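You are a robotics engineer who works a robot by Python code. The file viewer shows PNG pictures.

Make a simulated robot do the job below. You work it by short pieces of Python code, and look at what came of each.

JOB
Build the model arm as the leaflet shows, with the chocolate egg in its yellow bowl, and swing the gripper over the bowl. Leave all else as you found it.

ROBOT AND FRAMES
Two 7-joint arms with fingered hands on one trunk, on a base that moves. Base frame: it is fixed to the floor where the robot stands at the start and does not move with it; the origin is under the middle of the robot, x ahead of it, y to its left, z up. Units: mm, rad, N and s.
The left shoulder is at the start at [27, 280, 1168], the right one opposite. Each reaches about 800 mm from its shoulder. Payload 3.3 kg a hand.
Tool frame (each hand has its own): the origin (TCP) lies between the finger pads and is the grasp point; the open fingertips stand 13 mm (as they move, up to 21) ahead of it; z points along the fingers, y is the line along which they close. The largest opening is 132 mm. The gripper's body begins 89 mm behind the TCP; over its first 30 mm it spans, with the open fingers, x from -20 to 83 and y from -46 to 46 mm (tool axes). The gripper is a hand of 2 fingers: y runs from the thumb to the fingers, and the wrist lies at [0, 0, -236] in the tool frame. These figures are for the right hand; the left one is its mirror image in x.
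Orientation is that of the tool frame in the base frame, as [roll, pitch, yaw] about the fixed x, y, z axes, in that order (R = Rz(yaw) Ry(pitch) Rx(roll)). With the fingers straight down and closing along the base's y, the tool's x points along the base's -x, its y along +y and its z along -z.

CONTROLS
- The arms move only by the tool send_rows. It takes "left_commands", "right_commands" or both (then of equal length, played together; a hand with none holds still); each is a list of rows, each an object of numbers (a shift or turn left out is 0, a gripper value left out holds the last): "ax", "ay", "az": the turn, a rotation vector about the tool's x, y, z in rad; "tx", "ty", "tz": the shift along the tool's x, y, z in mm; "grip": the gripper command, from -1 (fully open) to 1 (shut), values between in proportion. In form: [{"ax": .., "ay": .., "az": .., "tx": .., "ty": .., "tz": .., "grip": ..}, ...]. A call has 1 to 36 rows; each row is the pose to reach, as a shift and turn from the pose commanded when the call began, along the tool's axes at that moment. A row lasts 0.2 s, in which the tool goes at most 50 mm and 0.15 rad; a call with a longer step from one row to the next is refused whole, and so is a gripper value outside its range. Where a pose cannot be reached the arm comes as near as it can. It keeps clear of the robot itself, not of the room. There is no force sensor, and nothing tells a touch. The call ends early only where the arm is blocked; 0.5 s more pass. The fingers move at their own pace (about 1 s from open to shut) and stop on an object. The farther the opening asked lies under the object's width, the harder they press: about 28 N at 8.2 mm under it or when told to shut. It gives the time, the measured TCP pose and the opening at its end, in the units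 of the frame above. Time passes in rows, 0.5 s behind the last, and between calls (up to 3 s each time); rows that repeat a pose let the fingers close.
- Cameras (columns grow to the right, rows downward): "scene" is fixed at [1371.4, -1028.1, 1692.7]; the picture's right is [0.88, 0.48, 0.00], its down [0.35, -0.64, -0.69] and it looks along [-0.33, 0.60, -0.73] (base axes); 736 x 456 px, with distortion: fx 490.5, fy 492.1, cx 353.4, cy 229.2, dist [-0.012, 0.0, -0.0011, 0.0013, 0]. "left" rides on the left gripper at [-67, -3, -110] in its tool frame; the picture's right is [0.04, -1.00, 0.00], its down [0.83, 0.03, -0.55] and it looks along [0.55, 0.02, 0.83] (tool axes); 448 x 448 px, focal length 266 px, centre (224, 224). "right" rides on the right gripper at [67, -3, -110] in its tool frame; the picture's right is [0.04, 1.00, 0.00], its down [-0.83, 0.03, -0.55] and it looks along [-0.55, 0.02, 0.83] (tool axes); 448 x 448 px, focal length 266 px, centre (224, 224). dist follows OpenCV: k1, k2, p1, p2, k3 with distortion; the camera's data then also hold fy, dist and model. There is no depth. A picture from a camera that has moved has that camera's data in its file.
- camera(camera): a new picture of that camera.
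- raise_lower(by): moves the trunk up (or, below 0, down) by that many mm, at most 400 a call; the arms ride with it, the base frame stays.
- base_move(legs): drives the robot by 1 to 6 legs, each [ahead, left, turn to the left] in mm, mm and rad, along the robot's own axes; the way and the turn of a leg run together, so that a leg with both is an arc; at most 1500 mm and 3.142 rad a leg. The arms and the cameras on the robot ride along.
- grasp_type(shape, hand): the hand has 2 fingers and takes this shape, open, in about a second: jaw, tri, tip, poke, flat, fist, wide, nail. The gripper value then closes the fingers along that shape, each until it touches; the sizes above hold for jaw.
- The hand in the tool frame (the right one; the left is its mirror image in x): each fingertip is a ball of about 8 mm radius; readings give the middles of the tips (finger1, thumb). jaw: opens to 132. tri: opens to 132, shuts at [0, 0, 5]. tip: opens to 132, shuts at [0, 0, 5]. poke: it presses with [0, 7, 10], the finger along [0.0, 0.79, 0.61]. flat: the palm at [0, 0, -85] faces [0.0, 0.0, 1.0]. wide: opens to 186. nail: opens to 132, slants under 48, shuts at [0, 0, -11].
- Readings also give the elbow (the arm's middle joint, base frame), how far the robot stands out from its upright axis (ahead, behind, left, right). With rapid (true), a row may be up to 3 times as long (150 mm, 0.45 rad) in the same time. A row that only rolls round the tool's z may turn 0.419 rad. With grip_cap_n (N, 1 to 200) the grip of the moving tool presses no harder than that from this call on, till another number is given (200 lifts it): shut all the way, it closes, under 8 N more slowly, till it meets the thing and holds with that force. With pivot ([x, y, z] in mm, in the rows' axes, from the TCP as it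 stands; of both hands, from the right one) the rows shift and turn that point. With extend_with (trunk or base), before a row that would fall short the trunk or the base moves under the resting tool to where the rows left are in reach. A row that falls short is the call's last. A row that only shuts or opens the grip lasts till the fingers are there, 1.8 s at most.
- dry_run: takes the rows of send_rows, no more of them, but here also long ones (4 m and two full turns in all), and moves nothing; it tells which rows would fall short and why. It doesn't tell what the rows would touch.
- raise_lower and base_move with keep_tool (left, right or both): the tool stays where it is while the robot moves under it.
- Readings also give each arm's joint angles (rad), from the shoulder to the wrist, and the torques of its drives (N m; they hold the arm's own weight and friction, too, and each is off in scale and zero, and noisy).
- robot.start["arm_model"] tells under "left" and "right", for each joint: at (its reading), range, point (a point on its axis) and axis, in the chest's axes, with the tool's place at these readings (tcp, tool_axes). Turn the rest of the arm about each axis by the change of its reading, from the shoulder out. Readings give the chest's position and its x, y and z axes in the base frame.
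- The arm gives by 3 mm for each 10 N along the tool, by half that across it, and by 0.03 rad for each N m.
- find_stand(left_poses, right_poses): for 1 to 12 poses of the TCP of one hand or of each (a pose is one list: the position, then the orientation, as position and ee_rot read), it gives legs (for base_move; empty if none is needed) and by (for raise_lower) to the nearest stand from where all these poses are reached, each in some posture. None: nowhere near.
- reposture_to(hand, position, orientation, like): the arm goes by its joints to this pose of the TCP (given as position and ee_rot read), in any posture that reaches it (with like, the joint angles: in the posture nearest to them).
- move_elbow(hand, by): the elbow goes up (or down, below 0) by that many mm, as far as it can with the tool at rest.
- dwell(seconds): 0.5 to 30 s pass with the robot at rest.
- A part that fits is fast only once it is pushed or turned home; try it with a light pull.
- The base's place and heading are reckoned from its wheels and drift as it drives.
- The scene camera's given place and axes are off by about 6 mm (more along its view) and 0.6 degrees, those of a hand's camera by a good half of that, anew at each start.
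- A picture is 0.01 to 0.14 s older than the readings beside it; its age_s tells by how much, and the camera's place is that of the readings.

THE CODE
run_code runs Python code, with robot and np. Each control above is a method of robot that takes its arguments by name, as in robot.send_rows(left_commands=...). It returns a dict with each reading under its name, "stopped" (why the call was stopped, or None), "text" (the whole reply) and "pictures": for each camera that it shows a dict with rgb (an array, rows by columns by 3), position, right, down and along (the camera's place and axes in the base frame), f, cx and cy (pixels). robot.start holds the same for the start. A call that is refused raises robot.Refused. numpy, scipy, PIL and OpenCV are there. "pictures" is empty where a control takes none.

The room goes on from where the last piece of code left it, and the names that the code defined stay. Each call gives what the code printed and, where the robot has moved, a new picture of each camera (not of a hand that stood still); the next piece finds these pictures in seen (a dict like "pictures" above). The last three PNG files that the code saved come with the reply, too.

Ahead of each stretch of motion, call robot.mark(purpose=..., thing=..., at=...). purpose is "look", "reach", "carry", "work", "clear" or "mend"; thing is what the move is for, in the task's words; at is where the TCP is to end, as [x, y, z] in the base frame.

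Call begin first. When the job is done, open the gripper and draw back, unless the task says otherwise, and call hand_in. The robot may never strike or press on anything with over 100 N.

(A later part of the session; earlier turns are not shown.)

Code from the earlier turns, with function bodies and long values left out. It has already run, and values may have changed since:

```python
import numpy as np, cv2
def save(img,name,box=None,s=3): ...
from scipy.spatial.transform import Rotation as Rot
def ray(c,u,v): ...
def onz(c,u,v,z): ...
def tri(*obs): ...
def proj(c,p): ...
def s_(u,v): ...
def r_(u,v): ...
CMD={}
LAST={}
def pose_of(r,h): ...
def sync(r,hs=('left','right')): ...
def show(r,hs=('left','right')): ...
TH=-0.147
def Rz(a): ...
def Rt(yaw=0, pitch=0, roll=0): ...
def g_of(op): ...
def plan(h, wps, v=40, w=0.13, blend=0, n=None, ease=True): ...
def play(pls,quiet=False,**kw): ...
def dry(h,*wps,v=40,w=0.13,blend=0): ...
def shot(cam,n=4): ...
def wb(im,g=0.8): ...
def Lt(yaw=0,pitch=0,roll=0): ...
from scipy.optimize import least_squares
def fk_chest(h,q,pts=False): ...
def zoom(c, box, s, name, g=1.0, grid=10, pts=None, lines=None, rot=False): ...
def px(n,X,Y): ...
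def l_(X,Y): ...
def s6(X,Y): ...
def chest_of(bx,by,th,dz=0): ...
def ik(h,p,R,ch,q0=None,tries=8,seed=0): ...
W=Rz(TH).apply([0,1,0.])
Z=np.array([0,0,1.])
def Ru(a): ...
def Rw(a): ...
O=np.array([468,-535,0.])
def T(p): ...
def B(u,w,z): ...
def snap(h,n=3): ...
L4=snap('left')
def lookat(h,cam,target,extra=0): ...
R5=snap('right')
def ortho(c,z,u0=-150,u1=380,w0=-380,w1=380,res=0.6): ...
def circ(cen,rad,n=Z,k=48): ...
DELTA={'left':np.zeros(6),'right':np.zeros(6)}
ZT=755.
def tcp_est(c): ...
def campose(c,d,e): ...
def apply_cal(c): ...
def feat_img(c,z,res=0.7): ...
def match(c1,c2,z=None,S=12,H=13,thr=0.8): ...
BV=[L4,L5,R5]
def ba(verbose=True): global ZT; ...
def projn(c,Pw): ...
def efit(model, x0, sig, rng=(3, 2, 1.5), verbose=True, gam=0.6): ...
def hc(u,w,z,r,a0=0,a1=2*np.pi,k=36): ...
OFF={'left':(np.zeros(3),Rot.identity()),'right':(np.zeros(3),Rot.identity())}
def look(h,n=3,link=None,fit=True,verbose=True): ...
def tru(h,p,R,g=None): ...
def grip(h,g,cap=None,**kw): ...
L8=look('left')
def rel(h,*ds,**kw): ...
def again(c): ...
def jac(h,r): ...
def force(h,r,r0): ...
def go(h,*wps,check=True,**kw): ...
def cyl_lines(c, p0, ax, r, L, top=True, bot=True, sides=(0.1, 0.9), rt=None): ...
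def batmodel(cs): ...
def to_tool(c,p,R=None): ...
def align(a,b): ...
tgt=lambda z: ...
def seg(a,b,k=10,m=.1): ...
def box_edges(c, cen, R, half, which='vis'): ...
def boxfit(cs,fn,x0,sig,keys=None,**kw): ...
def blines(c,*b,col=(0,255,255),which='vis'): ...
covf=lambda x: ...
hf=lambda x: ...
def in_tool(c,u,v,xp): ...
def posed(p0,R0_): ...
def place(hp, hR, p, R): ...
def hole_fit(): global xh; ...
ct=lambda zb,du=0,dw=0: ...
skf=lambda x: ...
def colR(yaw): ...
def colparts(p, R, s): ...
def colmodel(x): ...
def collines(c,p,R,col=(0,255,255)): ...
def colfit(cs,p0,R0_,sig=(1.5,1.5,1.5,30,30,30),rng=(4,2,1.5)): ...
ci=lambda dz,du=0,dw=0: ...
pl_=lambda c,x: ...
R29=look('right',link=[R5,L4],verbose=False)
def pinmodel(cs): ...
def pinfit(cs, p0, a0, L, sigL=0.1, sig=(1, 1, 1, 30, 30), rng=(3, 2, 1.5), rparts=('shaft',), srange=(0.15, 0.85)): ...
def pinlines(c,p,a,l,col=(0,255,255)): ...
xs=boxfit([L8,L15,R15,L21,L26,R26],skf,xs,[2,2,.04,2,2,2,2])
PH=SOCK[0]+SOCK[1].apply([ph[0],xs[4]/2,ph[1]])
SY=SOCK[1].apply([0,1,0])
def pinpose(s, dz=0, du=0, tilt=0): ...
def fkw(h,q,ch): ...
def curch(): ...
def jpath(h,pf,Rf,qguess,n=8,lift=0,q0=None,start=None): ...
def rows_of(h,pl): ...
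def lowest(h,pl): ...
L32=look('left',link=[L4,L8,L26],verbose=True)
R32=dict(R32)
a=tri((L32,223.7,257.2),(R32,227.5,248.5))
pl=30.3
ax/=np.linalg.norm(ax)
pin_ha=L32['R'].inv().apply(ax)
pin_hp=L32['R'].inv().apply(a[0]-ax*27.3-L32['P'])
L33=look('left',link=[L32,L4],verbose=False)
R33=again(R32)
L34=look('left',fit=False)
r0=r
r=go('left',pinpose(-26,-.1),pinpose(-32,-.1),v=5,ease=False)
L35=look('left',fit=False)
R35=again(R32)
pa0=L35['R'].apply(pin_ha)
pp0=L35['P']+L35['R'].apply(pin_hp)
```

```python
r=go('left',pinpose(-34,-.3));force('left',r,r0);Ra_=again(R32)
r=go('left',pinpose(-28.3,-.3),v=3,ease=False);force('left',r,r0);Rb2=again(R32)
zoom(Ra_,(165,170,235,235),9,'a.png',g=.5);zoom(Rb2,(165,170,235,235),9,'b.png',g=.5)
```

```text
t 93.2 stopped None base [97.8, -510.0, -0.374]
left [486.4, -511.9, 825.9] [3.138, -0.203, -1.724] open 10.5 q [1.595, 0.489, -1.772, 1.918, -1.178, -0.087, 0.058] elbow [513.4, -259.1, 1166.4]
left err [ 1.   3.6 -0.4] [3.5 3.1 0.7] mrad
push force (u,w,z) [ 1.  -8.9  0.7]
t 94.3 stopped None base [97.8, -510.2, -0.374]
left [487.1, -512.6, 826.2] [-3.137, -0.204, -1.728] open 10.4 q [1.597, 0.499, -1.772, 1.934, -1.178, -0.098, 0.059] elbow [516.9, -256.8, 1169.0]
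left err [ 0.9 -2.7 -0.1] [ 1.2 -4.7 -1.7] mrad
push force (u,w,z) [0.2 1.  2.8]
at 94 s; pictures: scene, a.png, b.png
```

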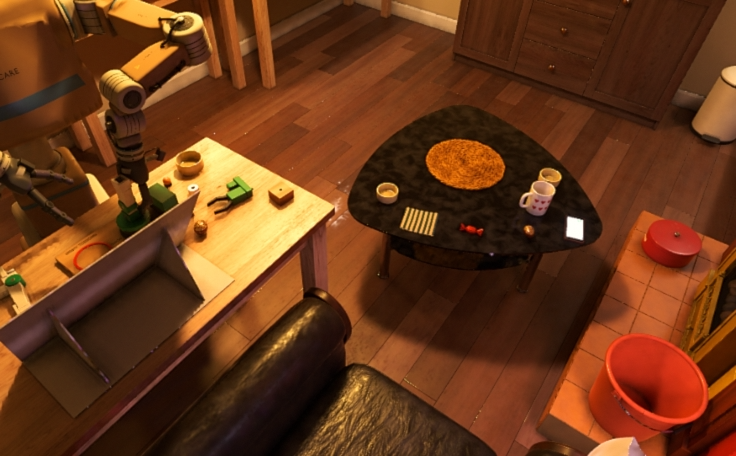

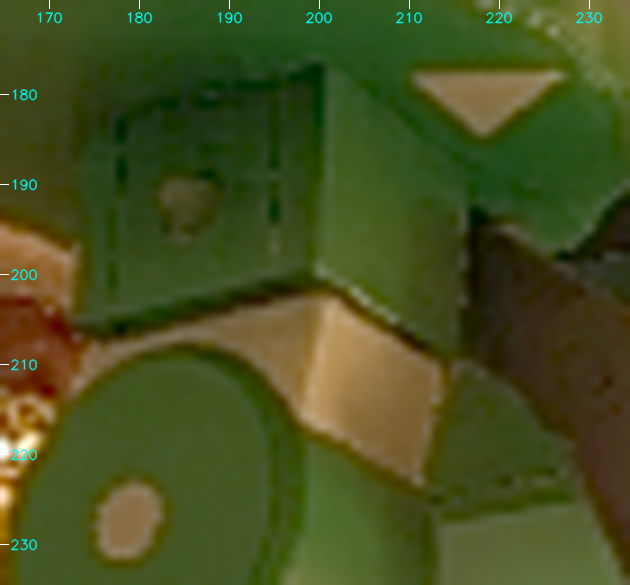

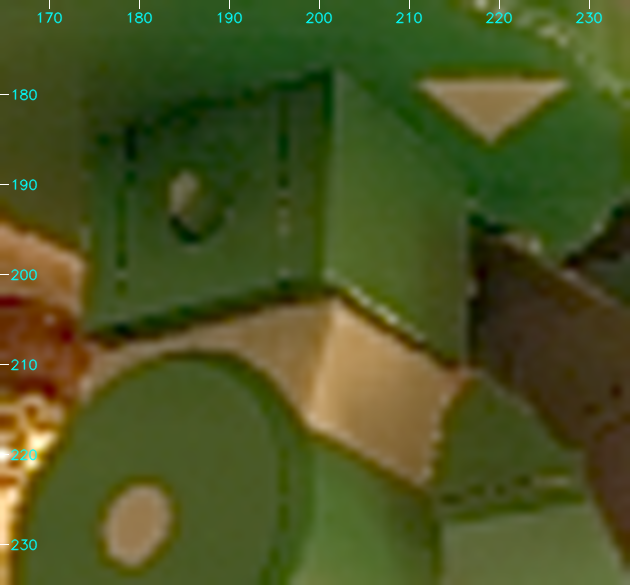

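```python
def base_now():
    x,y,t=LAST['r']['robot x, y, heading'];return np.array([x,y,0.]),t
def restand(p,R,frm,to):
    Q=Rz(to[1]-frm[1]);return Q.apply(p-frm[0])+to[0],Q*R
ST3=(B(-375,0,0),TH);ST2=(B(-370,-150,0),TH-.48)
pr3,Rr3=lookat('right',B(-125,-235,1040),B(0,0,955));pr,Rr=restand(pr3,Rr3,ST3,base_now());print(T(pr3),T(pr),T(restand(pr3,Rr3,ST3,ST2)[0]))
print('forearm disc',T(onz(L33,187.5,354,787)),T(onz(L32,194,338,787)))
p,R=CMD['left']
pL2,RL2=B(-15,-265,990),Lt(0,0);pL,RL=restand(pL2,RL2,ST2,base_now());print(T(pL))
wl=[(p+W*14+Z*35,R,g_of(32)),(p+W*45+Z*140,Rz(.35)*R,g_of(45)),(B(25,20,1000),Rz(-.2)*RL,g_of(50)),(pL,RL,g_of(50))]
d=dry('left',*wl,blend=.7);d=dry('right',(pr,Rr))
```

```text
[ -70.8 -126.7  996.2] [-101.9 -221.6  996.2] [-158.6 -402.8  996.2]
forearm disc [ -51.4 -249.5  787. ] [ -50. -252.  787.]
[  2.6 -52.2 990. ]
every row is in reach
left fingertips at the last pose, as now bent (base frame): [[465.0, -601.0, 986.0], [462.0, -576.0, 987.0]]
right hand would fall short: row 5, 6 (row 5: joint 3, 4 at its end (1 is at the shoulder); short by 35.0 mm and 0.035 rad; the last pose is in reach with the trunk moved by 100.0 mm; with extend_with the robot looks for a place from which the rows are in reach)
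right fingertips at the last pose, as now bent (base frame): [[289.0, -682.0, 991.0], [385.0, -795.0, 991.0]]
at 94 s; pictures: scene
```

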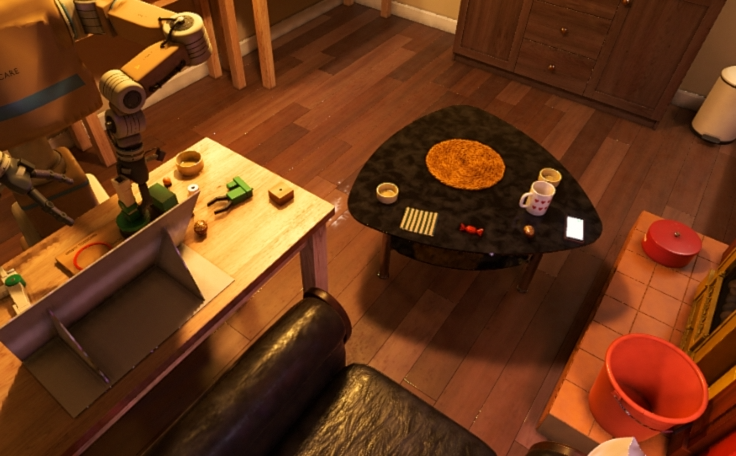

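```python
for cam in ((-95,-240,1030),(-75,-245,1030),(-100,-220,1020)):
    pr3,Rr3=lookat('right',B(*cam),B(5,0,950));pr,Rr=restand(pr3,Rr3,ST3,base_now());print(cam,T(pr3),T(pr),T(restand(pr3,Rr3,ST3,ST2)[0]))
    d=dry('right',(pr,Rr))
```

```text
(-95, -240, 1030) [ -51.  -126.6  987.5] [ -82.7 -226.   987.5] [-141.1 -411.9  987.5]
every row is in reach
right fingertips at the last pose, as now bent (base frame): [[302.0, -694.0, 982.0], [408.0, -797.0, 982.0]]
(-75, -245, 1030) [ -40.1 -128.6  987.2] [ -72.5 -230.3  987.2] [-132.4 -418.7  987.2]
every row is in reach
right fingertips at the last pose, as now bent (base frame): [[307.0, -704.0, 982.0], [421.0, -798.0, 982.0]]
(-100, -220, 1020) [ -50.  -108.3  979.8] [ -77.6 -208.3  979.8] [-131.7 -396.1  979.8]
every row is in reach
right fingertips at the last pose, as now bent (base frame): [[312.0, -675.0, 975.0], [413.0, -783.0, 975.0]]
at 94 s; pictures: scene
```

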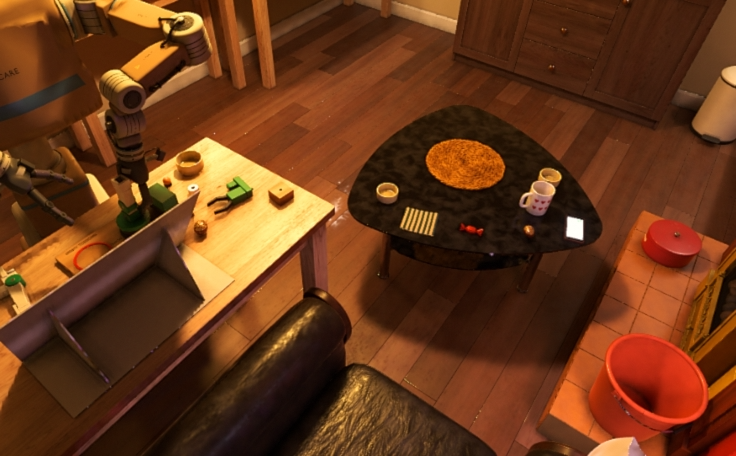

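```python
pr3,Rr3=lookat('right',B(-95,-240,1030),B(5,0,950));pr,Rr=restand(pr3,Rr3,ST3,base_now())
pL2,RL2=B(-25,-245,990),Lt(0,0);pL,RL=restand(pL2,RL2,ST2,base_now())
p,R=CMD['left']
wl=[(p+W*14+Z*35,R,g_of(32)),(p+W*45+Z*135,Rz(.35)*R,g_of(45)),(B(20,25,1000),Rz(-.4)*RL,g_of(50)),(pL,RL,g_of(50))]
d=dry('left',*wl,blend=.7);assert 'every row' in d['text']
robot.mark(purpose='clear',thing='red pin',at=(p+W*14+Z*35).tolist())
r=go('left',(p-W*1.5,R,g_of(30)),n=2,quiet=True)
robot.mark(purpose='reach',thing='forearm',at=B(-21,-250,778).tolist())
r=play({'left':plan('left',wl,v=30,w=.14,blend=.7),'right':plan('right',[(pr,Rr)],v=18)})
assert np.linalg.norm(pose_of(r,'left')[0]-pL)<8 and np.linalg.norm(pose_of(r,'right')[0]-pr)<8
L36=look('left',link=[L4,L8,R5],verbose=True);R36=look('right',link=[R5,L4,L36],verbose=False)
zoom(L36,(0,0,448,448),2.5,'a.png',g=.7,grid=20);zoom(R36,(0,0,448,448),2.5,'b.png',g=.7,grid=20)
```

```text
every row is in reach
left fingertips at the last pose, as now bent (base frame): [[453.0, -582.0, 986.0], [450.0, -557.0, 986.0]]
left err [ 1.3 -1.5 -0. ] [ 1.3 -4.7  0.3] mrad
t 100.1 stopped None base [97.8, -510.1, -0.374]
left [450.1, -570.4, 990.2] [3.14, -0.003, 0.107] open 49.6 q [2.187, 0.079, -1.841, 1.763, -1.237, 0.524, 2.178] elbow [451.1, -361.4, 1331.2]
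right [352.8, -748.3, 985.1] [-3.138, 0.691, -2.334] open 131.9 q [2.121, 0.916, -1.974, 2.489, -0.695, -0.07, 0.396] elbow [103.5, -1049.6, 1264.8]
left err [-0.8 -2.2  0.2] [-1.3 -3.2  1. ] mrad
right err [-0.3 -1.9 -2.4] [ 0.7 -4.6  3.3] mrad
matches 68; matches 30; matches 21; ZT 759.7+-0.3 L [-3.6 -1.4 -3.9  4.5  4.5  3.9] [0.2 0.2 0.3 0.5 0.5 0.6] R [-4.4 -0.8  2.  -9.  -7.9  7.2] [0.4 0.4 0.5 0.8 0.7 0.7]
med px 0.08 manual rms 0.29 e [[0.6, 0.0, -0.1, 0.2, -0.1, 0.1], [0.8, 0.4, -0.3, -0.3, -0.7, -0.5], [0.2, 0.0, 0.1, 0.2, -0.3, -0.7]]
left true TCP [-12.  -37.6 990.9] off [ 0.3  2.3 -0.9] [1.1 3.6 0.4]
at 100 s; pictures: scene, right, left, a.png, b.png
```

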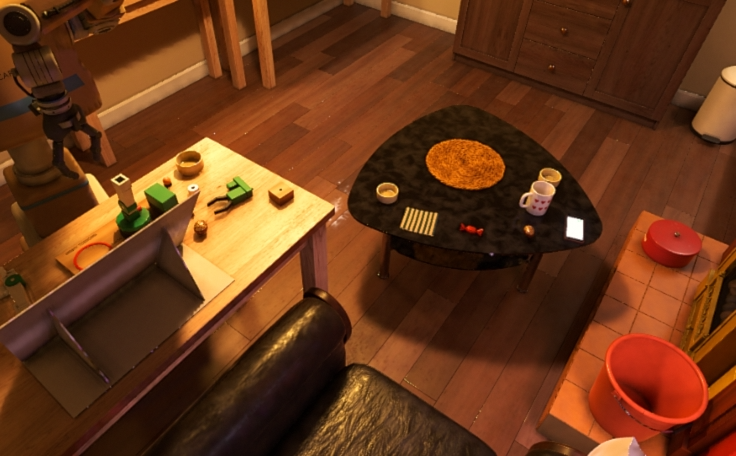

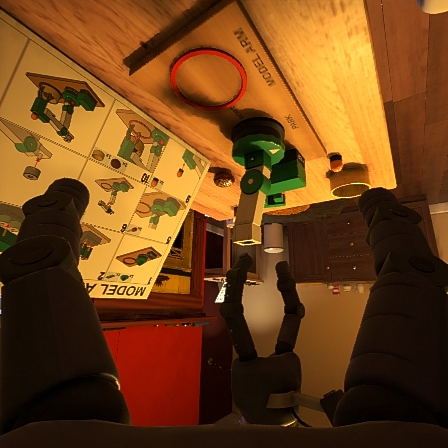

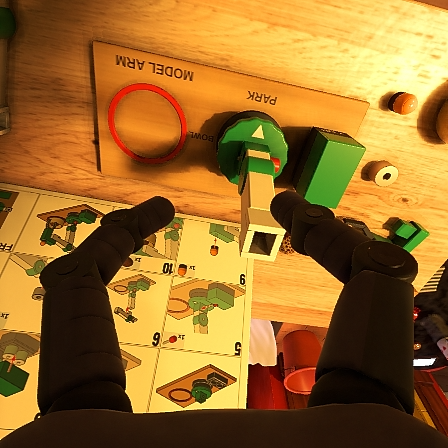

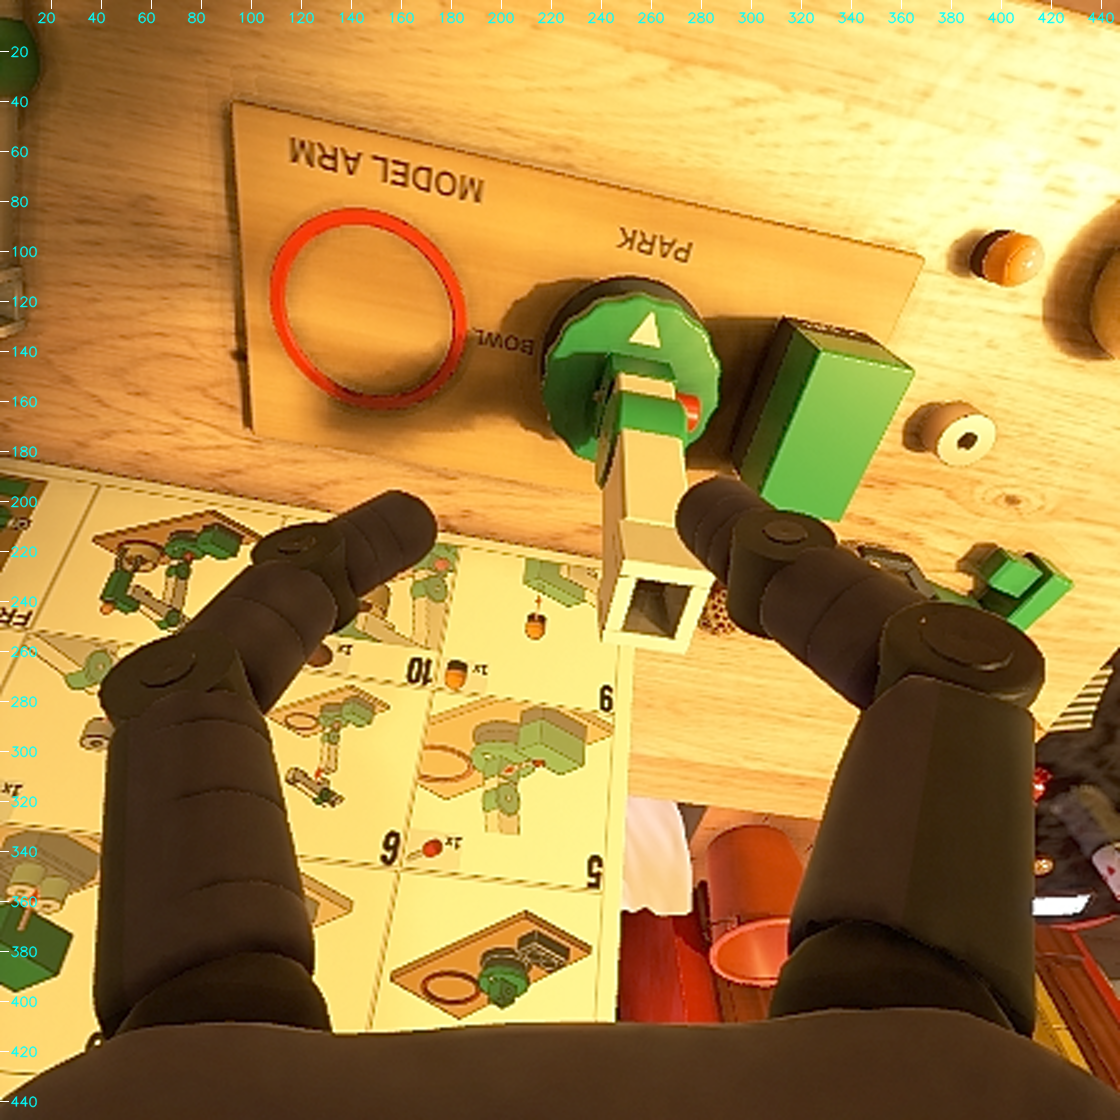

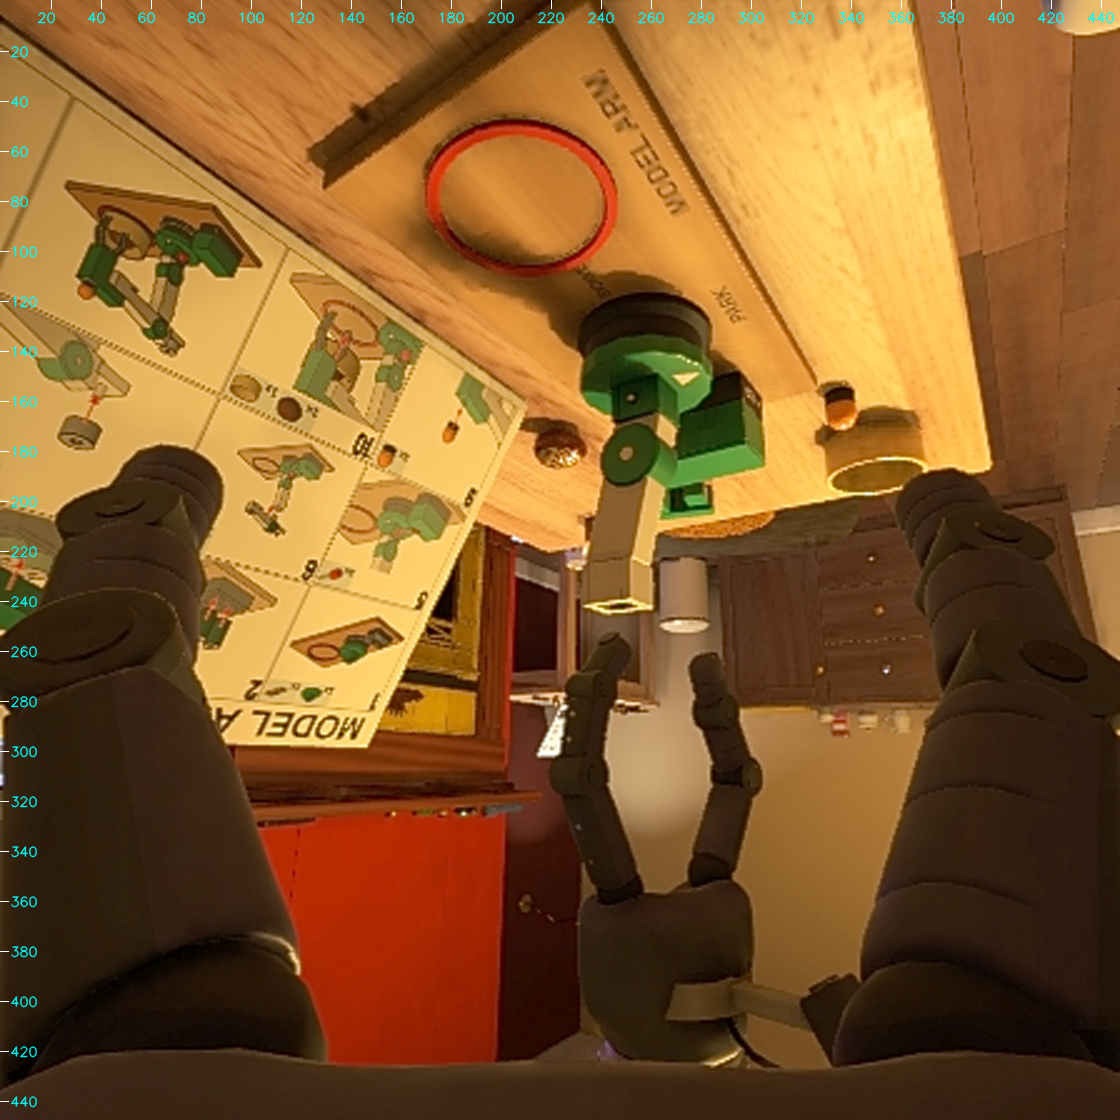

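```python
ring=efit(lambda x:[(c,hc(x[0],x[1],x[2],x[3])) for c in (L36,R36,R5)],[*T(onz(L36,146.5,122,777))[:2],777,45],[3,3,2,3],rng=(6,3,1.5))
topf=lambda x:(B(x[0],x[1],x[2]-11.8),Rz(TH+x[3]),[15.8,13.5,11.8])
xt=boxfit([L36,R36,R29],topf,[34.8,2.3,946,.01],[2,2,2,.03])
zoom(L36,(90,60,310,280),4,'a.png',g=1,lines=[hc(*ring)]+blines(L36,*topf(xt),col=(0,0,255)))
REFS=list(BV);EPV=[];EP=np.zeros(3)
def epT(ep): 
    Q=Rz(ep[2]*1e-3);return Q,O+np.r_[ep[:2],0]-Q.apply(O)
def regfit(verbose=True):
    global EP
    def cp(c,ep,e):
        o,Cm,p,R=campose(c,DELTA[c['hand']],e);Q,t=epT(ep);Qm=Q.as_matrix();return Qm@o+t,Qm@Cm,Qm@p+t,Qm@R
    def f(x,raw=False):
        res=[];rr=[]
        for i,c in enumerate(EPV):
            e=x[3+6*i:9+6*i];o,Cm,_,_=cp(c,x[:3],e)
            for Pw,uv,wt in c['obs']:
                q=(Pw-o)@Cm;d=(q[:,:2]/q[:,2:]*266.4+224-uv).ravel();rr.append(d);d=d/wt
                res.append(np.sign(d)*np.sqrt(2*np.log1p(d*d/2))*min(1,np.sqrt(30/len(uv))))
            res.append(e/np.array([.6,.6,.6,1.2,1.2,1.2]))
        if raw: return np.concatenate(rr) if rr else np.zeros(1)
        return np.concatenate(res+[(x[:3]-EP0)/np.array([15,15,25])])
    x=least_squares(f,np.r_[EP,np.concatenate([c.get('e',np.zeros(6)) for c in EPV])]).x;EP=x[:3]
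    for i,c in enumerate(EPV):
        c['e']=x[3+6*i:9+6*i];o,Cm,p,R=cp(c,EP,c['e']);c['position']=o;c['right'],c['down'],c['along']=Cm.T;c['P']=p;c['R']=Rot.from_matrix(R)
    if verbose: print('EP',EP,'med px',np.median(abs(f(x,True))).round(2),'e',EPV[-1]['e'])
def look2(h,link,n=3,S=12,verbose=True,setoff=True):
    c=snap(h,n);c['obs']=[];EPV.append(c);regfit(False)
    for it in range(2 if S>12 else 1):
        c['obs']=[]
        for o in link:
            for z in (ZT,):
                m=match(o,c,z=z,S=S if it==0 else 8)
                if len(m)>=3: c['obs'].append((np.array([onz(*x[0],z) for x in m]),np.array([x[1][1:] for x in m]),.4))
                if verbose: print('m',len(m),end=' ')
        regfit(verbose)
    if setoff: OFF[h]=(CMD[h][0]-c['P'],CMD[h][1]*c['R'].inv())
    if verbose: print(h,'true TCP',T(c['P']),'off',OFF[h][0],OFF[h][1].as_rotvec()*1e3)
    return c
def drive(to,gain=1.0,**kw):
    global EPV,EP0
    p,t=base_now();Q,tt=epT(EP);pw=Q.apply(p)+tt;tw=t+EP[2]*1e-3
    d=Rz(-(tw+to[1])/2).apply(to[0]-pw)*gain;leg=[float(d[0]),float(d[1]),float((to[1]-tw)*gain)];print('leg',np.round(leg,3).tolist())
    r=robot.base_move(legs=[leg],**kw);show(r);sync(r);EPV=[];EP0=EP.copy();return r
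def adopt(c):
    CMD[c['hand']]=(c['P'].copy(),c['R']);OFF[c['hand']]=(np.zeros(3),Rot.identity())
r=drive(ST2,1.05)
L37=look2('left',[L36,R36,R5],S=30);adopt(L37)
zoom(L37,(130,0,330,200),6,'b.png',g=.8)
```

```text
fit [12.32, -124.21, 775.94, 42.82] med res 0.26
fit [34.49, 2.67, 945.9, 0.02] med res 0.24
leg [43.624, -118.664, -0.266]
t 102.1 stopped None base [77.7, -637.2, -0.645]
left [404.9, -786.3, 991.3] [3.141, -0.004, -0.162] open 49.7 q [2.187, 0.079, -1.841, 1.765, -1.237, 0.524, 2.176] elbow [465.6, -582.8, 1330.9]
right [263.1, -932.3, 985.2] [3.14, 0.69, -2.606] open 131.9 q [2.121, 0.913, -1.972, 2.485, -0.696, -0.059, 0.4] elbow [-53.6, -1156.8, 1263.7]
m 93 m 39 m 7 EP [ 0.7  2.1 -0.4] med px 0.06 e [ 0.   0.  -0.6 -0.9  0.5 -0. ]
m 93 m 37 m 5 EP [ 0.6  2.2 -0.2] med px 0.06 e [ 0.   0.  -0.7 -1.2  0.4 -0. ]
left true TCP [ -25.9 -255.9  990.5] off [-0.  -2.   0.8] [ 1.1 -0.3 -0.2]
at 102 s; pictures: scene, right, left, a.png, b.png
```

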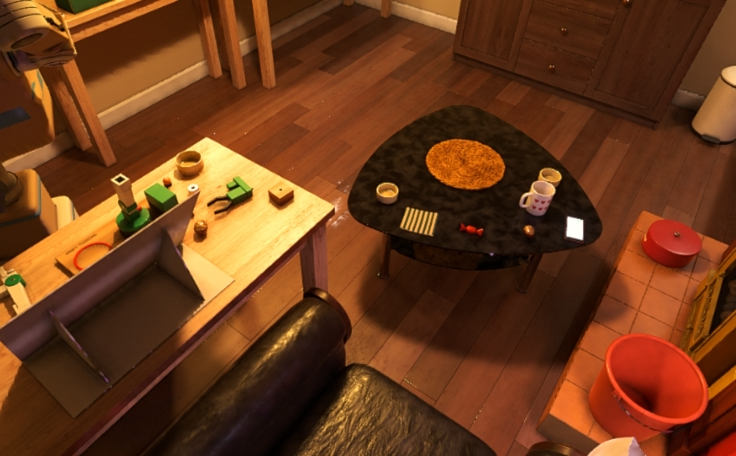

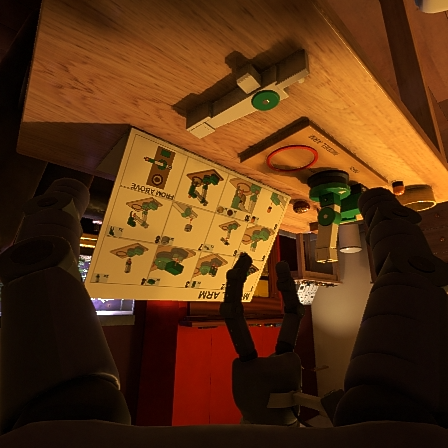

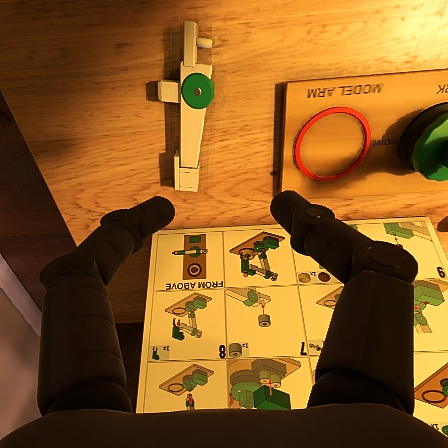

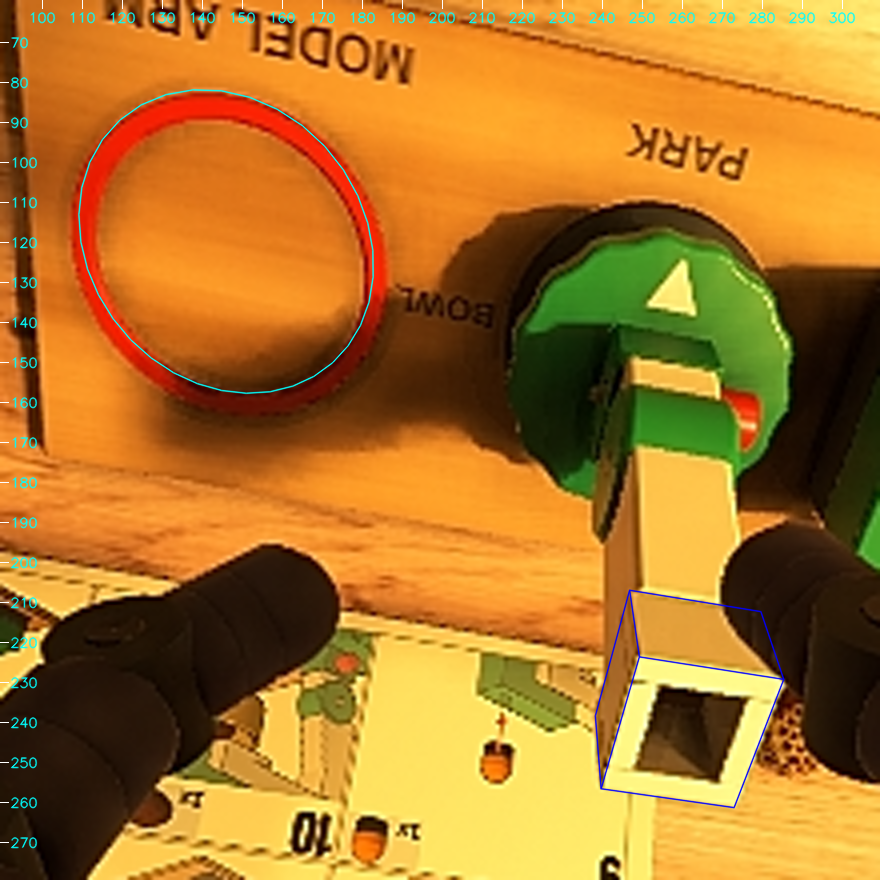

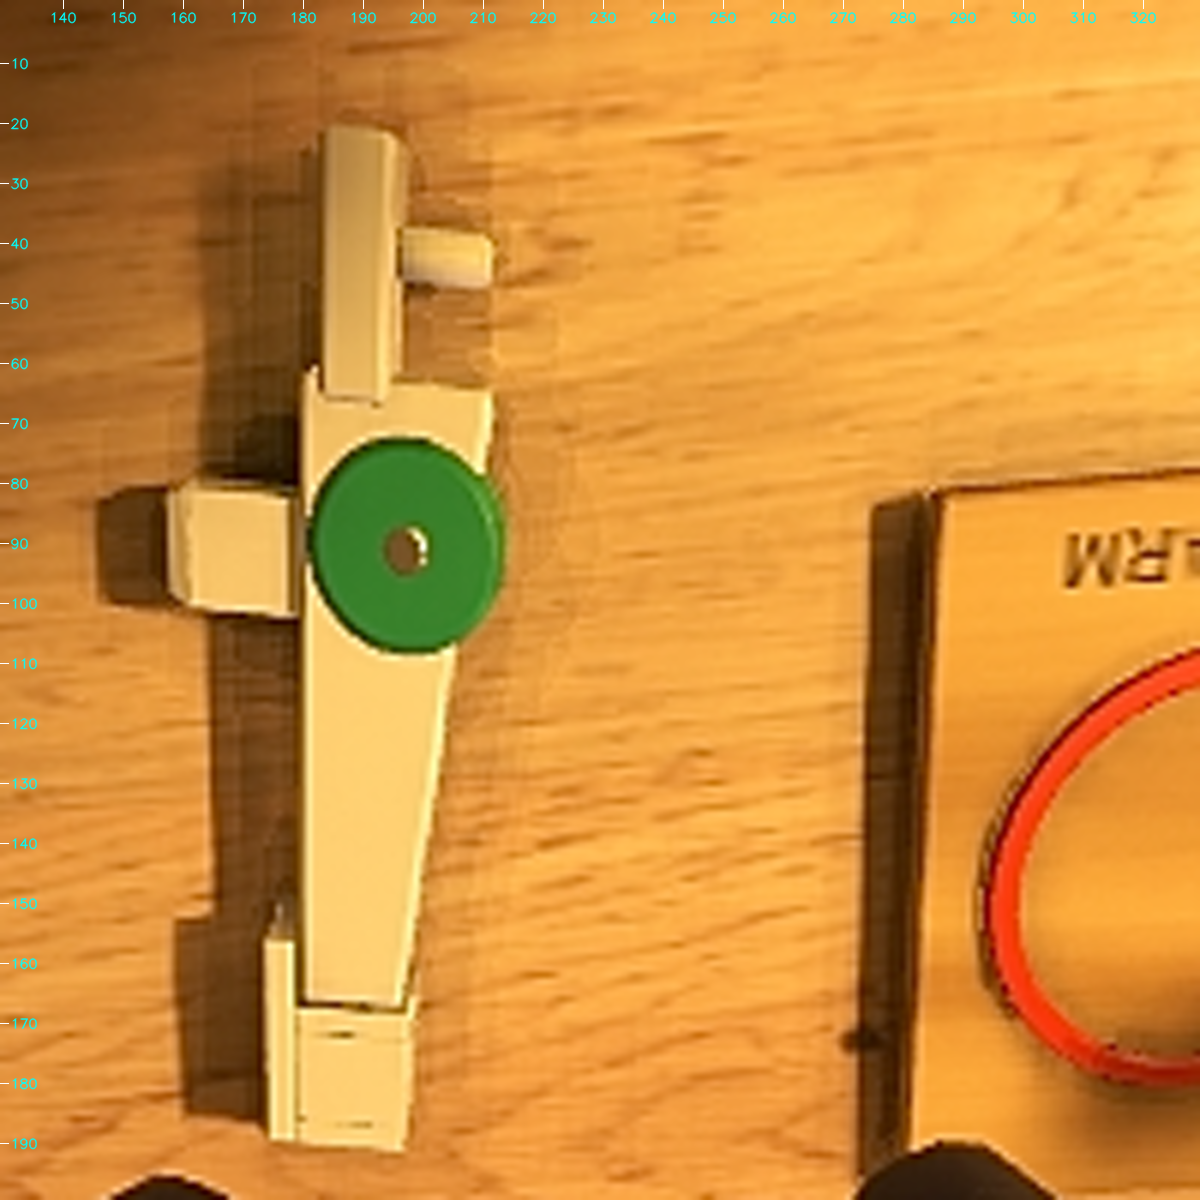

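```python
R37=look2('right',[L37,L36,R36],verbose=True);adopt(R37)
zoom(R37,(175,40,320,145),9,'a.png',g=.6);zoom(L37,(145,10,225,200),7,'b.png',g=1)
```

```text
m 67 m 42 m 15 EP [0.1 1.8 0.6] med px 0.07 e [-0.3 -0.3 -0.4 -0.4  0.   0.6]
right true TCP [-144.4 -421.6  985.7] off [-0.3 -1.4 -0.5] [-0.2 -0.6 -1.1]
at 102 s; pictures: a.png, b.png
```

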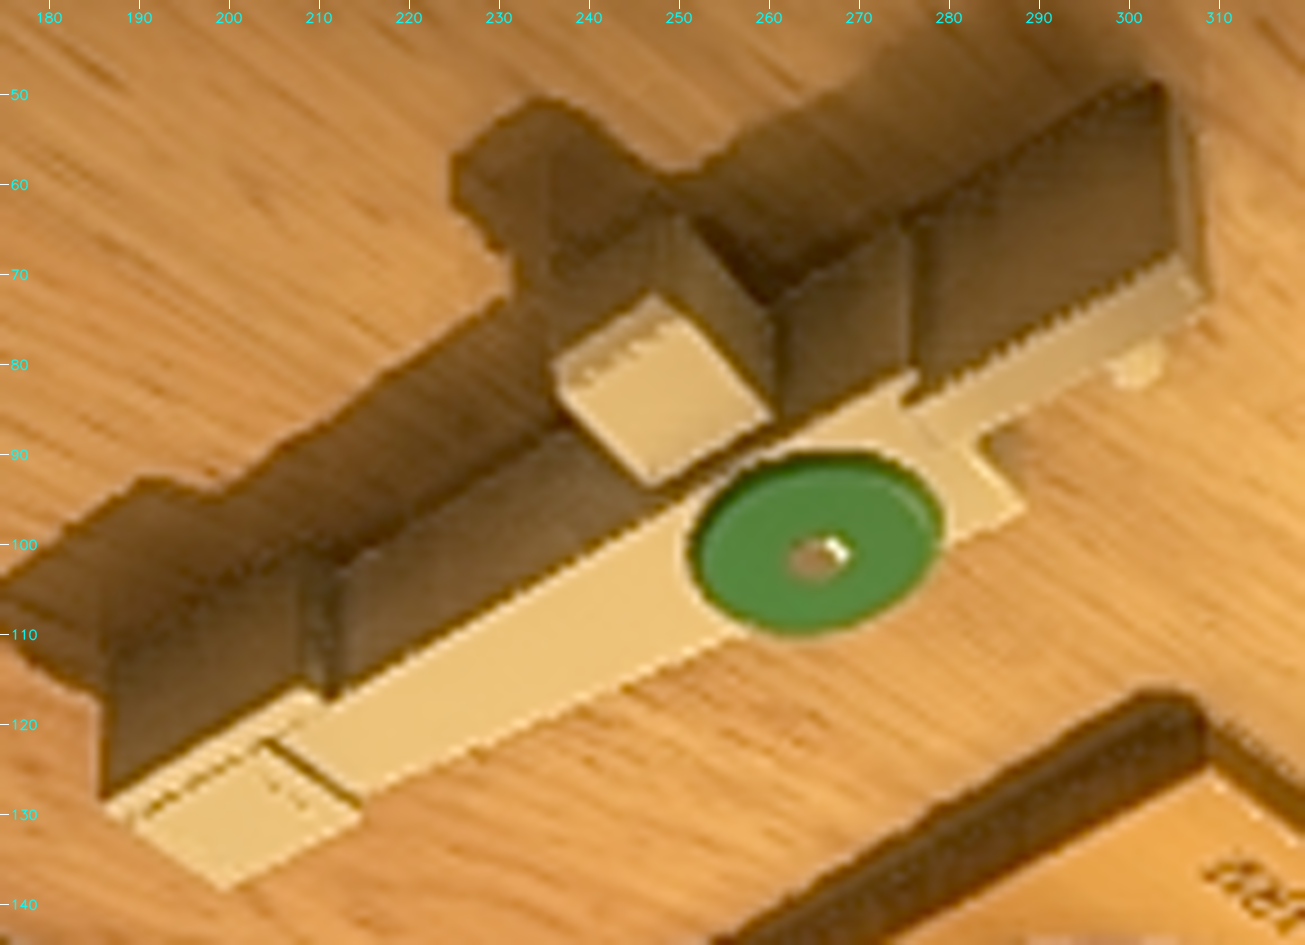

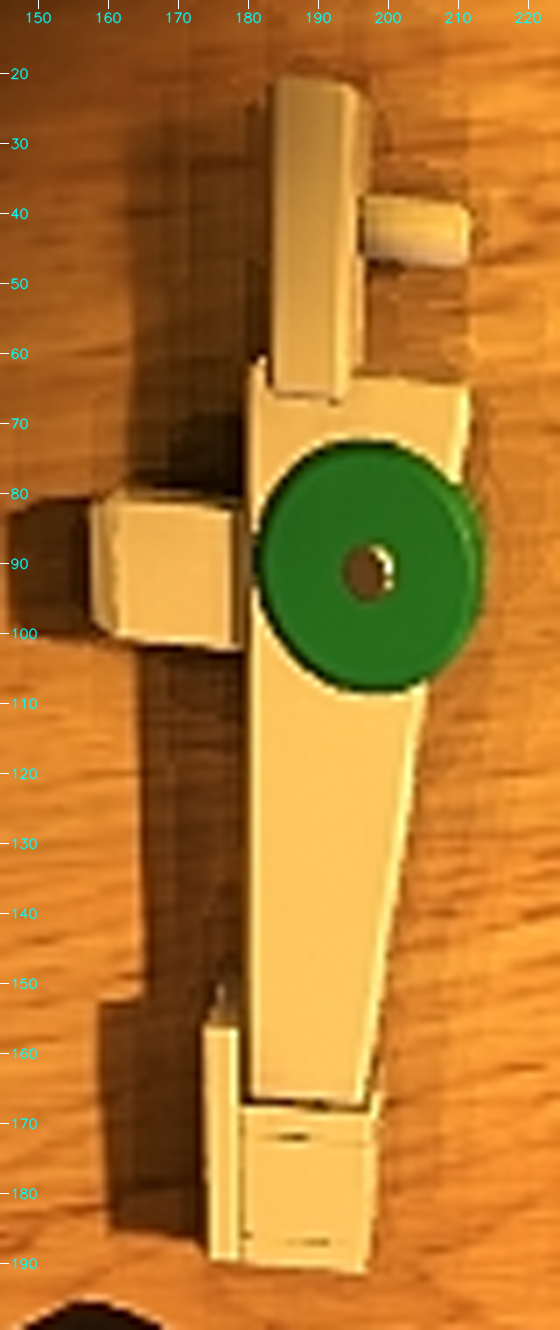

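```python
fo={'disc':((815,557),(366,574)),'ten_sh_back':((772,415),(237,507)),'ten_sh_front':((650,487),(238,650)),'ten_end_back':((678,316),(115,500)),'ten_end_front':((562,392),(115,638)),
'beam_back_top':((1025,508),(470,388)),'beam_back_bot':((915,372),(250,365)),'beam_front_top':((360,800),(365,1102)),'sock_back_top':((363,815),(372,1112)),'sock_front_top':((225,890),(366,1272)),'floor_front_bot':((103,805),(207,1260)),'floor_back_bot':((302,688),(205,1025)),
'tail_bot':((1175,258),(275,80)),'tail_top':((1208,300),(350,88)),'tail_root_bot':((902,410),(272,395))}
FP={}
for k,v in fo.items():
    a=tri(px('a',*v[0]),px('b',*v[1]));FP[k]=a[0];print(k,T(a[0]),a[1])
print('peg',T(onz(*px('b',470,232),774)),T(onz(*px('b',360,228),774)),'beam bot',T(onz(*px('b',248,1100),785)))
```

```text
disc [ -56.4 -281.4  787.8] [0.1, 0.1]
ten_sh_back [ -66.  -300.6  782.7] [0.1, 0.1]
ten_sh_front [ -46.1 -303.4  782.5] [0.2, 0.2]
ten_end_back [ -67.6 -319.6  780.6] [0.3, 0.3]
ten_end_front [ -48.9 -322.8  781.2] [0.3, 0.3]
beam_back_top [ -79.4 -263.7  784.2] [0.3, 0.3]
beam_back_bot [ -84.7 -295.2  786.1] [0.2, 0.2]
beam_front_top [  29.8 -292.1  785.2] [0.3, 0.3]
sock_back_top [  30.9 -290.7  786.9] [0.1, 0.1]
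sock_front_top [  62.6 -295.5  787.1] [0.1, 0.1]
floor_front_bot [  57.2 -324.4  787.7] [0.7, 0.7]
floor_back_bot [  12.6 -317.7  787.8] [0.1, 0.1]
tail_bot [-117.  -286.7  787.5] [0.0, 0.0]
tail_top [-115.5 -276.9  785.8] [0.1, 0.1]
tail_root_bot [ -80.6 -292.5  787.3] [0.0, 0.0]
peg [ -98.6 -262.3  774. ] [-100.  -278.3  774. ] beam bot [  28.  -312.9  785. ]
at 102 s; pictures: none, as the robot has not moved
```

```python
def foR(yaw): return Rz(TH+yaw)*Rot.from_matrix(np.array([[-1,0,0],[0,0,1],[0,1,0.]]).T)
fo_p=B(-55.7,-299.8,773.8);fo_R=foR(-.156)
for k,p in FP.items(): print(k,fo_R.inv().apply(p-fo_p))
Rg=Lt(-.205,0);pg=fo_p+fo_R.apply([-29.5,.7,13.4])-Rg.apply([0,0,4.5])
d=dry('left',(pg+Z*45,Rg),(pg,Rg));assert 'every row' in d['text']
r=go('left',(pg+Z*42,Rg,g_of(44)),v=36)
L38=look2('left',[L37,R37])
zoom(L38,(130,0,320,290),5,'a.png',g=.8)
```

```text
disc [ 3.6 14.  18.1]
ten_sh_back [10.   8.9 -2.4]
ten_sh_front [-10.    8.7  -2.1]
ten_end_back [  8.7   6.8 -21.4]
ten_end_front [-10.3   7.4 -21.7]
beam_back_top [29.  10.4 32. ]
beam_back_bot [29.3 12.3  0.1]
beam_front_top [-83.3  11.4  20.9]
sock_back_top [-84.2  13.1  22.4]
sock_front_top [-116.2   13.3   22.7]
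floor_front_bot [-115.4   13.9   -6.8]
floor_back_bot [-70.3  14.   -7.1]
tail_bot [62.6 13.7  3.4]
tail_top [62.7 12.  13.3]
tail_root_bot [25.8 13.5  3.4]
every row is in reach
left fingertips at the last pose, as now bent (base frame): [[390.0, -850.0, 774.0], [413.0, -789.0, 774.0]]
t 104.3 stopped None base [77.7, -637.1, -0.645]
left [400.8, -819.6, 820.5] [3.14, -0.002, -0.35] open 42.5 q [1.801, -0.105, -2.091, 1.539, -1.035, 0.209, 1.943] elbow [462.1, -644.4, 1218.9]
left err [-0.3 -0.2 -0.5] [-2.2 -1.3  2. ] mrad
m 52 m 38 EP [0.3 1.8 0.4] med px 0.09 e [ 0.2  0.  -0.5  0.2 -0.4 -0.2]
left true TCP [ -24.4 -289.1  820.2] off [-0.3 -2.   0.8] [ 0.7  2.4 -2.3]
at 104 s; pictures: scene, left, a.png
```

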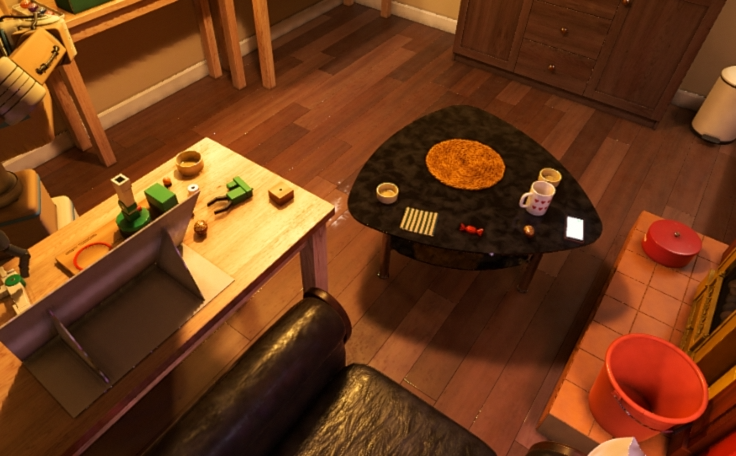

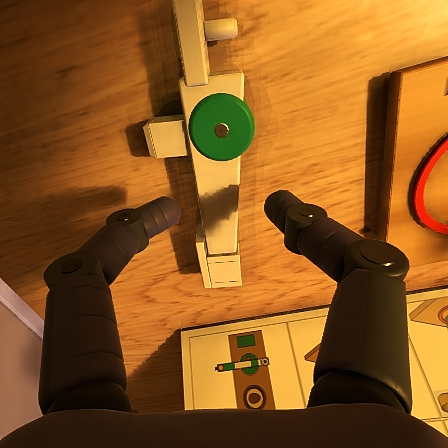

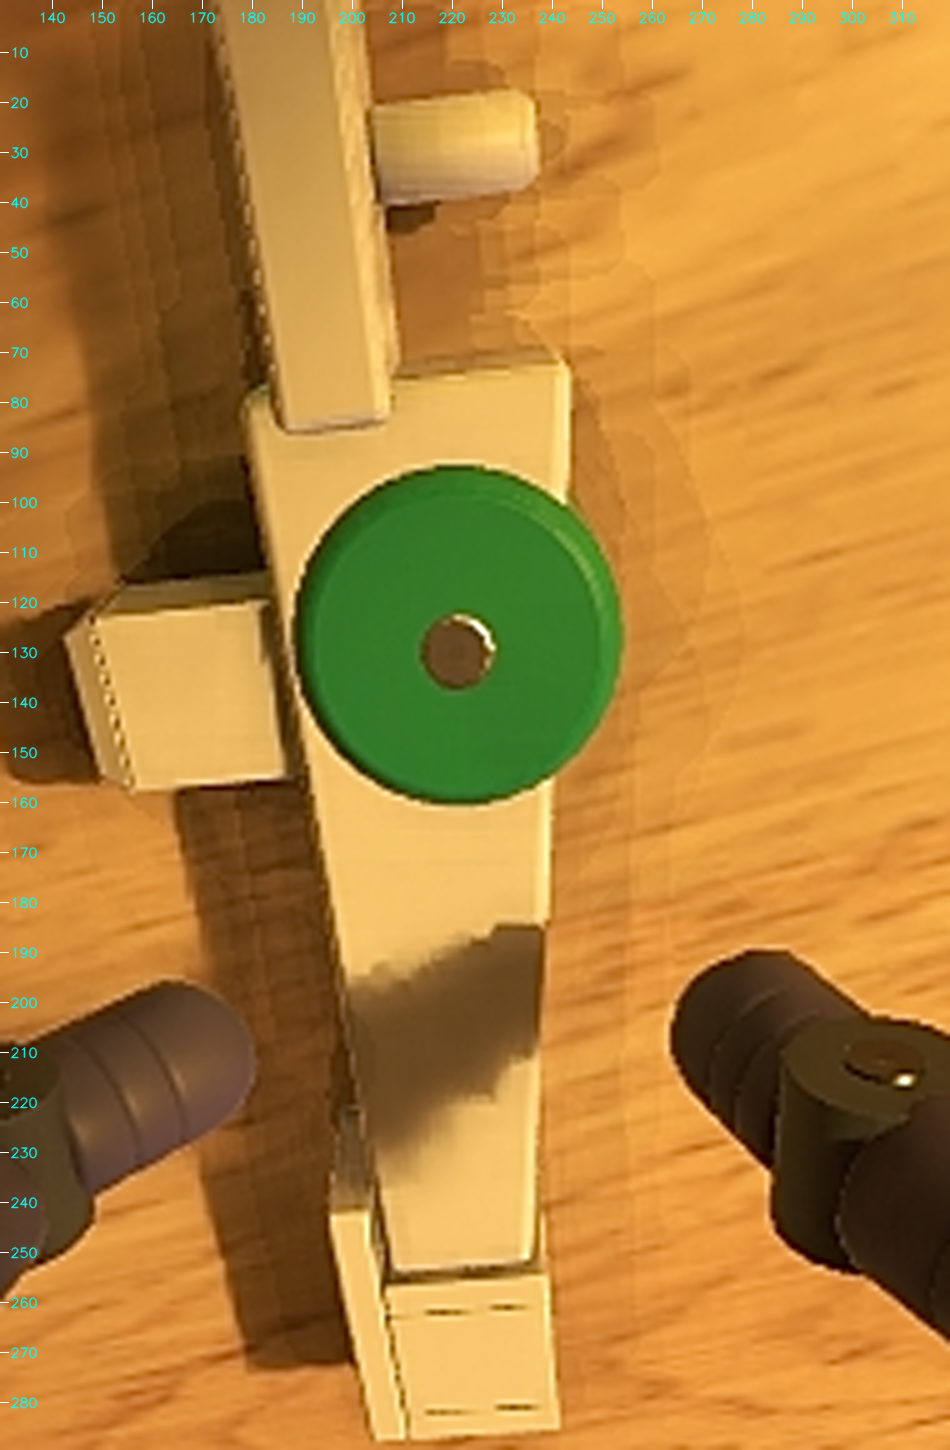

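```python
FS=np.array([-100.1,22.5,47,4,3.6,18.0,-20.5,11.5,29.2,.098,13.3,-.5])
def foparts(p,R,s=None):
    s=FS if s is None else s;f=lambda v:p+R.apply(v)
    return {'ten':(f([0,0,s[6]/2]),R,[9.95,7.95,-s[6]/2]),'sock':(f([s[0],0,s[1]-11.7]),R,[15.9,13.5,11.7]),'tail':(f([46,0,s[10]-5]),R,[16.5,13.5,5])}
def fomodel(cs,p,R,s=None,side=1):
    s=FS if s is None else s;f=lambda v:p+R.apply(v);P_=foparts(p,R,s);out=[];ay=R.apply([0,1,0]);az=R.apply([0,0,1])
    for c,use in cs:
        sd=np.sign((c['position']-p)@ay)
        if 't' in use:
            E=box_edges(c,*P_['ten'],'all');out+=[(c,seg(E[k][0],E[k][0]*.2+E[k][1]*.8,8)) for k in ((2,-1,sd),(2,1,sd))]+[(c,seg(*E[(0,sd,-1)],8))]
        if 's' in use:
            E=box_edges(c,*P_['sock'],'all');out+=[(c,seg(*E[k],8)) for k in ((2,-1,sd),(0,sd,1),(2,1,sd))]
        if 'b' in use:
            out+=[(c,seg(f([-68,sd*s[7],s[11]]),f([-42,sd*s[7],s[11]]),8)),(c,seg(f([-80,sd*s[7],s[8]-80*s[9]]),f([-42,sd*s[7],s[8]-42*s[9]]),8)),(c,seg(f([14,sd*s[7],s[11]]),f([27,sd*s[7],s[11]]),6))]
        if 'd' in use:
            out+=[(c,np.array(circ(f([s[4],sd*14.3,s[5]]),3.6,ay,16))),(c,np.array(circ(f([s[4],sd*12.5,s[5]]),16.9,ay,30)))]
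        if 'p' in use: out+=cyl_lines(c,f([s[2],0,s[10]]),az,s[3],16,top=False,bot=False,sides=(.3,.85))
    return out
def folines(c,p,R,col=(0,0,255)): return sum([blines(c,*b,col=col) for b in foparts(p,R).values()],[])+[(l,col) for _,l in fomodel([(c,'bdp')],p,R)]
xfo=efit(lambda x:fomodel([(L37,'tsbdp'),(L38,'tsbdp'),(R37,'tsbd')],B(*x[:3]),foR(x[3]),x[4:]),[-55.7,-299.8,773.6,-.156,*FS],[1,.3,.5,.02,1.5,1,1.5,.5,1,1,1.5,.5,1,.02,1,1])
fo_p,fo_R,FS=B(*xfo[:3]),foR(xfo[3]),xfo[4:]
zoom(L38,(130,0,320,290),4,'a.png',g=.8,lines=folines(L38,fo_p,fo_R))
Rg=Lt(xfo[3]-FS[9]/2,0);pg=fo_p+fo_R.apply([-29.5,.9,(FS[11]+FS[8]-29.5*FS[9])/2])-Rg.apply([0,0,4.5])
r=go('left',tru('left',pg,Rg,g_of(42)),v=16)
L39=look2('left',[L38,L37]);print('ball mid',fo_R.inv().apply(L39['P']+L39['R'].apply([0,0,4.5])-fo_p))
zoom(L39,(100,0,320,350),3.5,'b.png',g=.8,lines=folines(L39,fo_p,fo_R))
```

```text
fit [-55.38, -299.91, 773.98, -0.15, -100.06, 21.96, 47.6, 3.99, 3.63, 17.85, -21.68, 11.48, 28.91, 0.11, 13.3, -0.19] med res 0.23
t 105.6 stopped None base [77.7, -637.1, -0.645]
left [400.5, -822.2, 780.0] [3.14, -0.002, -0.35] open 42.5 q [1.7, -0.141, -2.145, 1.445, -0.997, 0.161, 1.899] elbow [458.0, -653.4, 1187.7]
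left err [-0.4 -0.3 -0.2] [-2.9 -3.8 -0.9] mrad
m 56 m 51 EP [0.2 1.9 0.3] med px 0.1 e [-0.4  0.3 -0.6  0.3  0.3 -0.2]
left true TCP [ -24.3 -292.3  780.1] off [-0.3 -1.3  0.1] [1.1 4.6 0.8]
ball mid [-29.6   1.6  12.1]
at 106 s; pictures: scene, left, a.png, b.png
```

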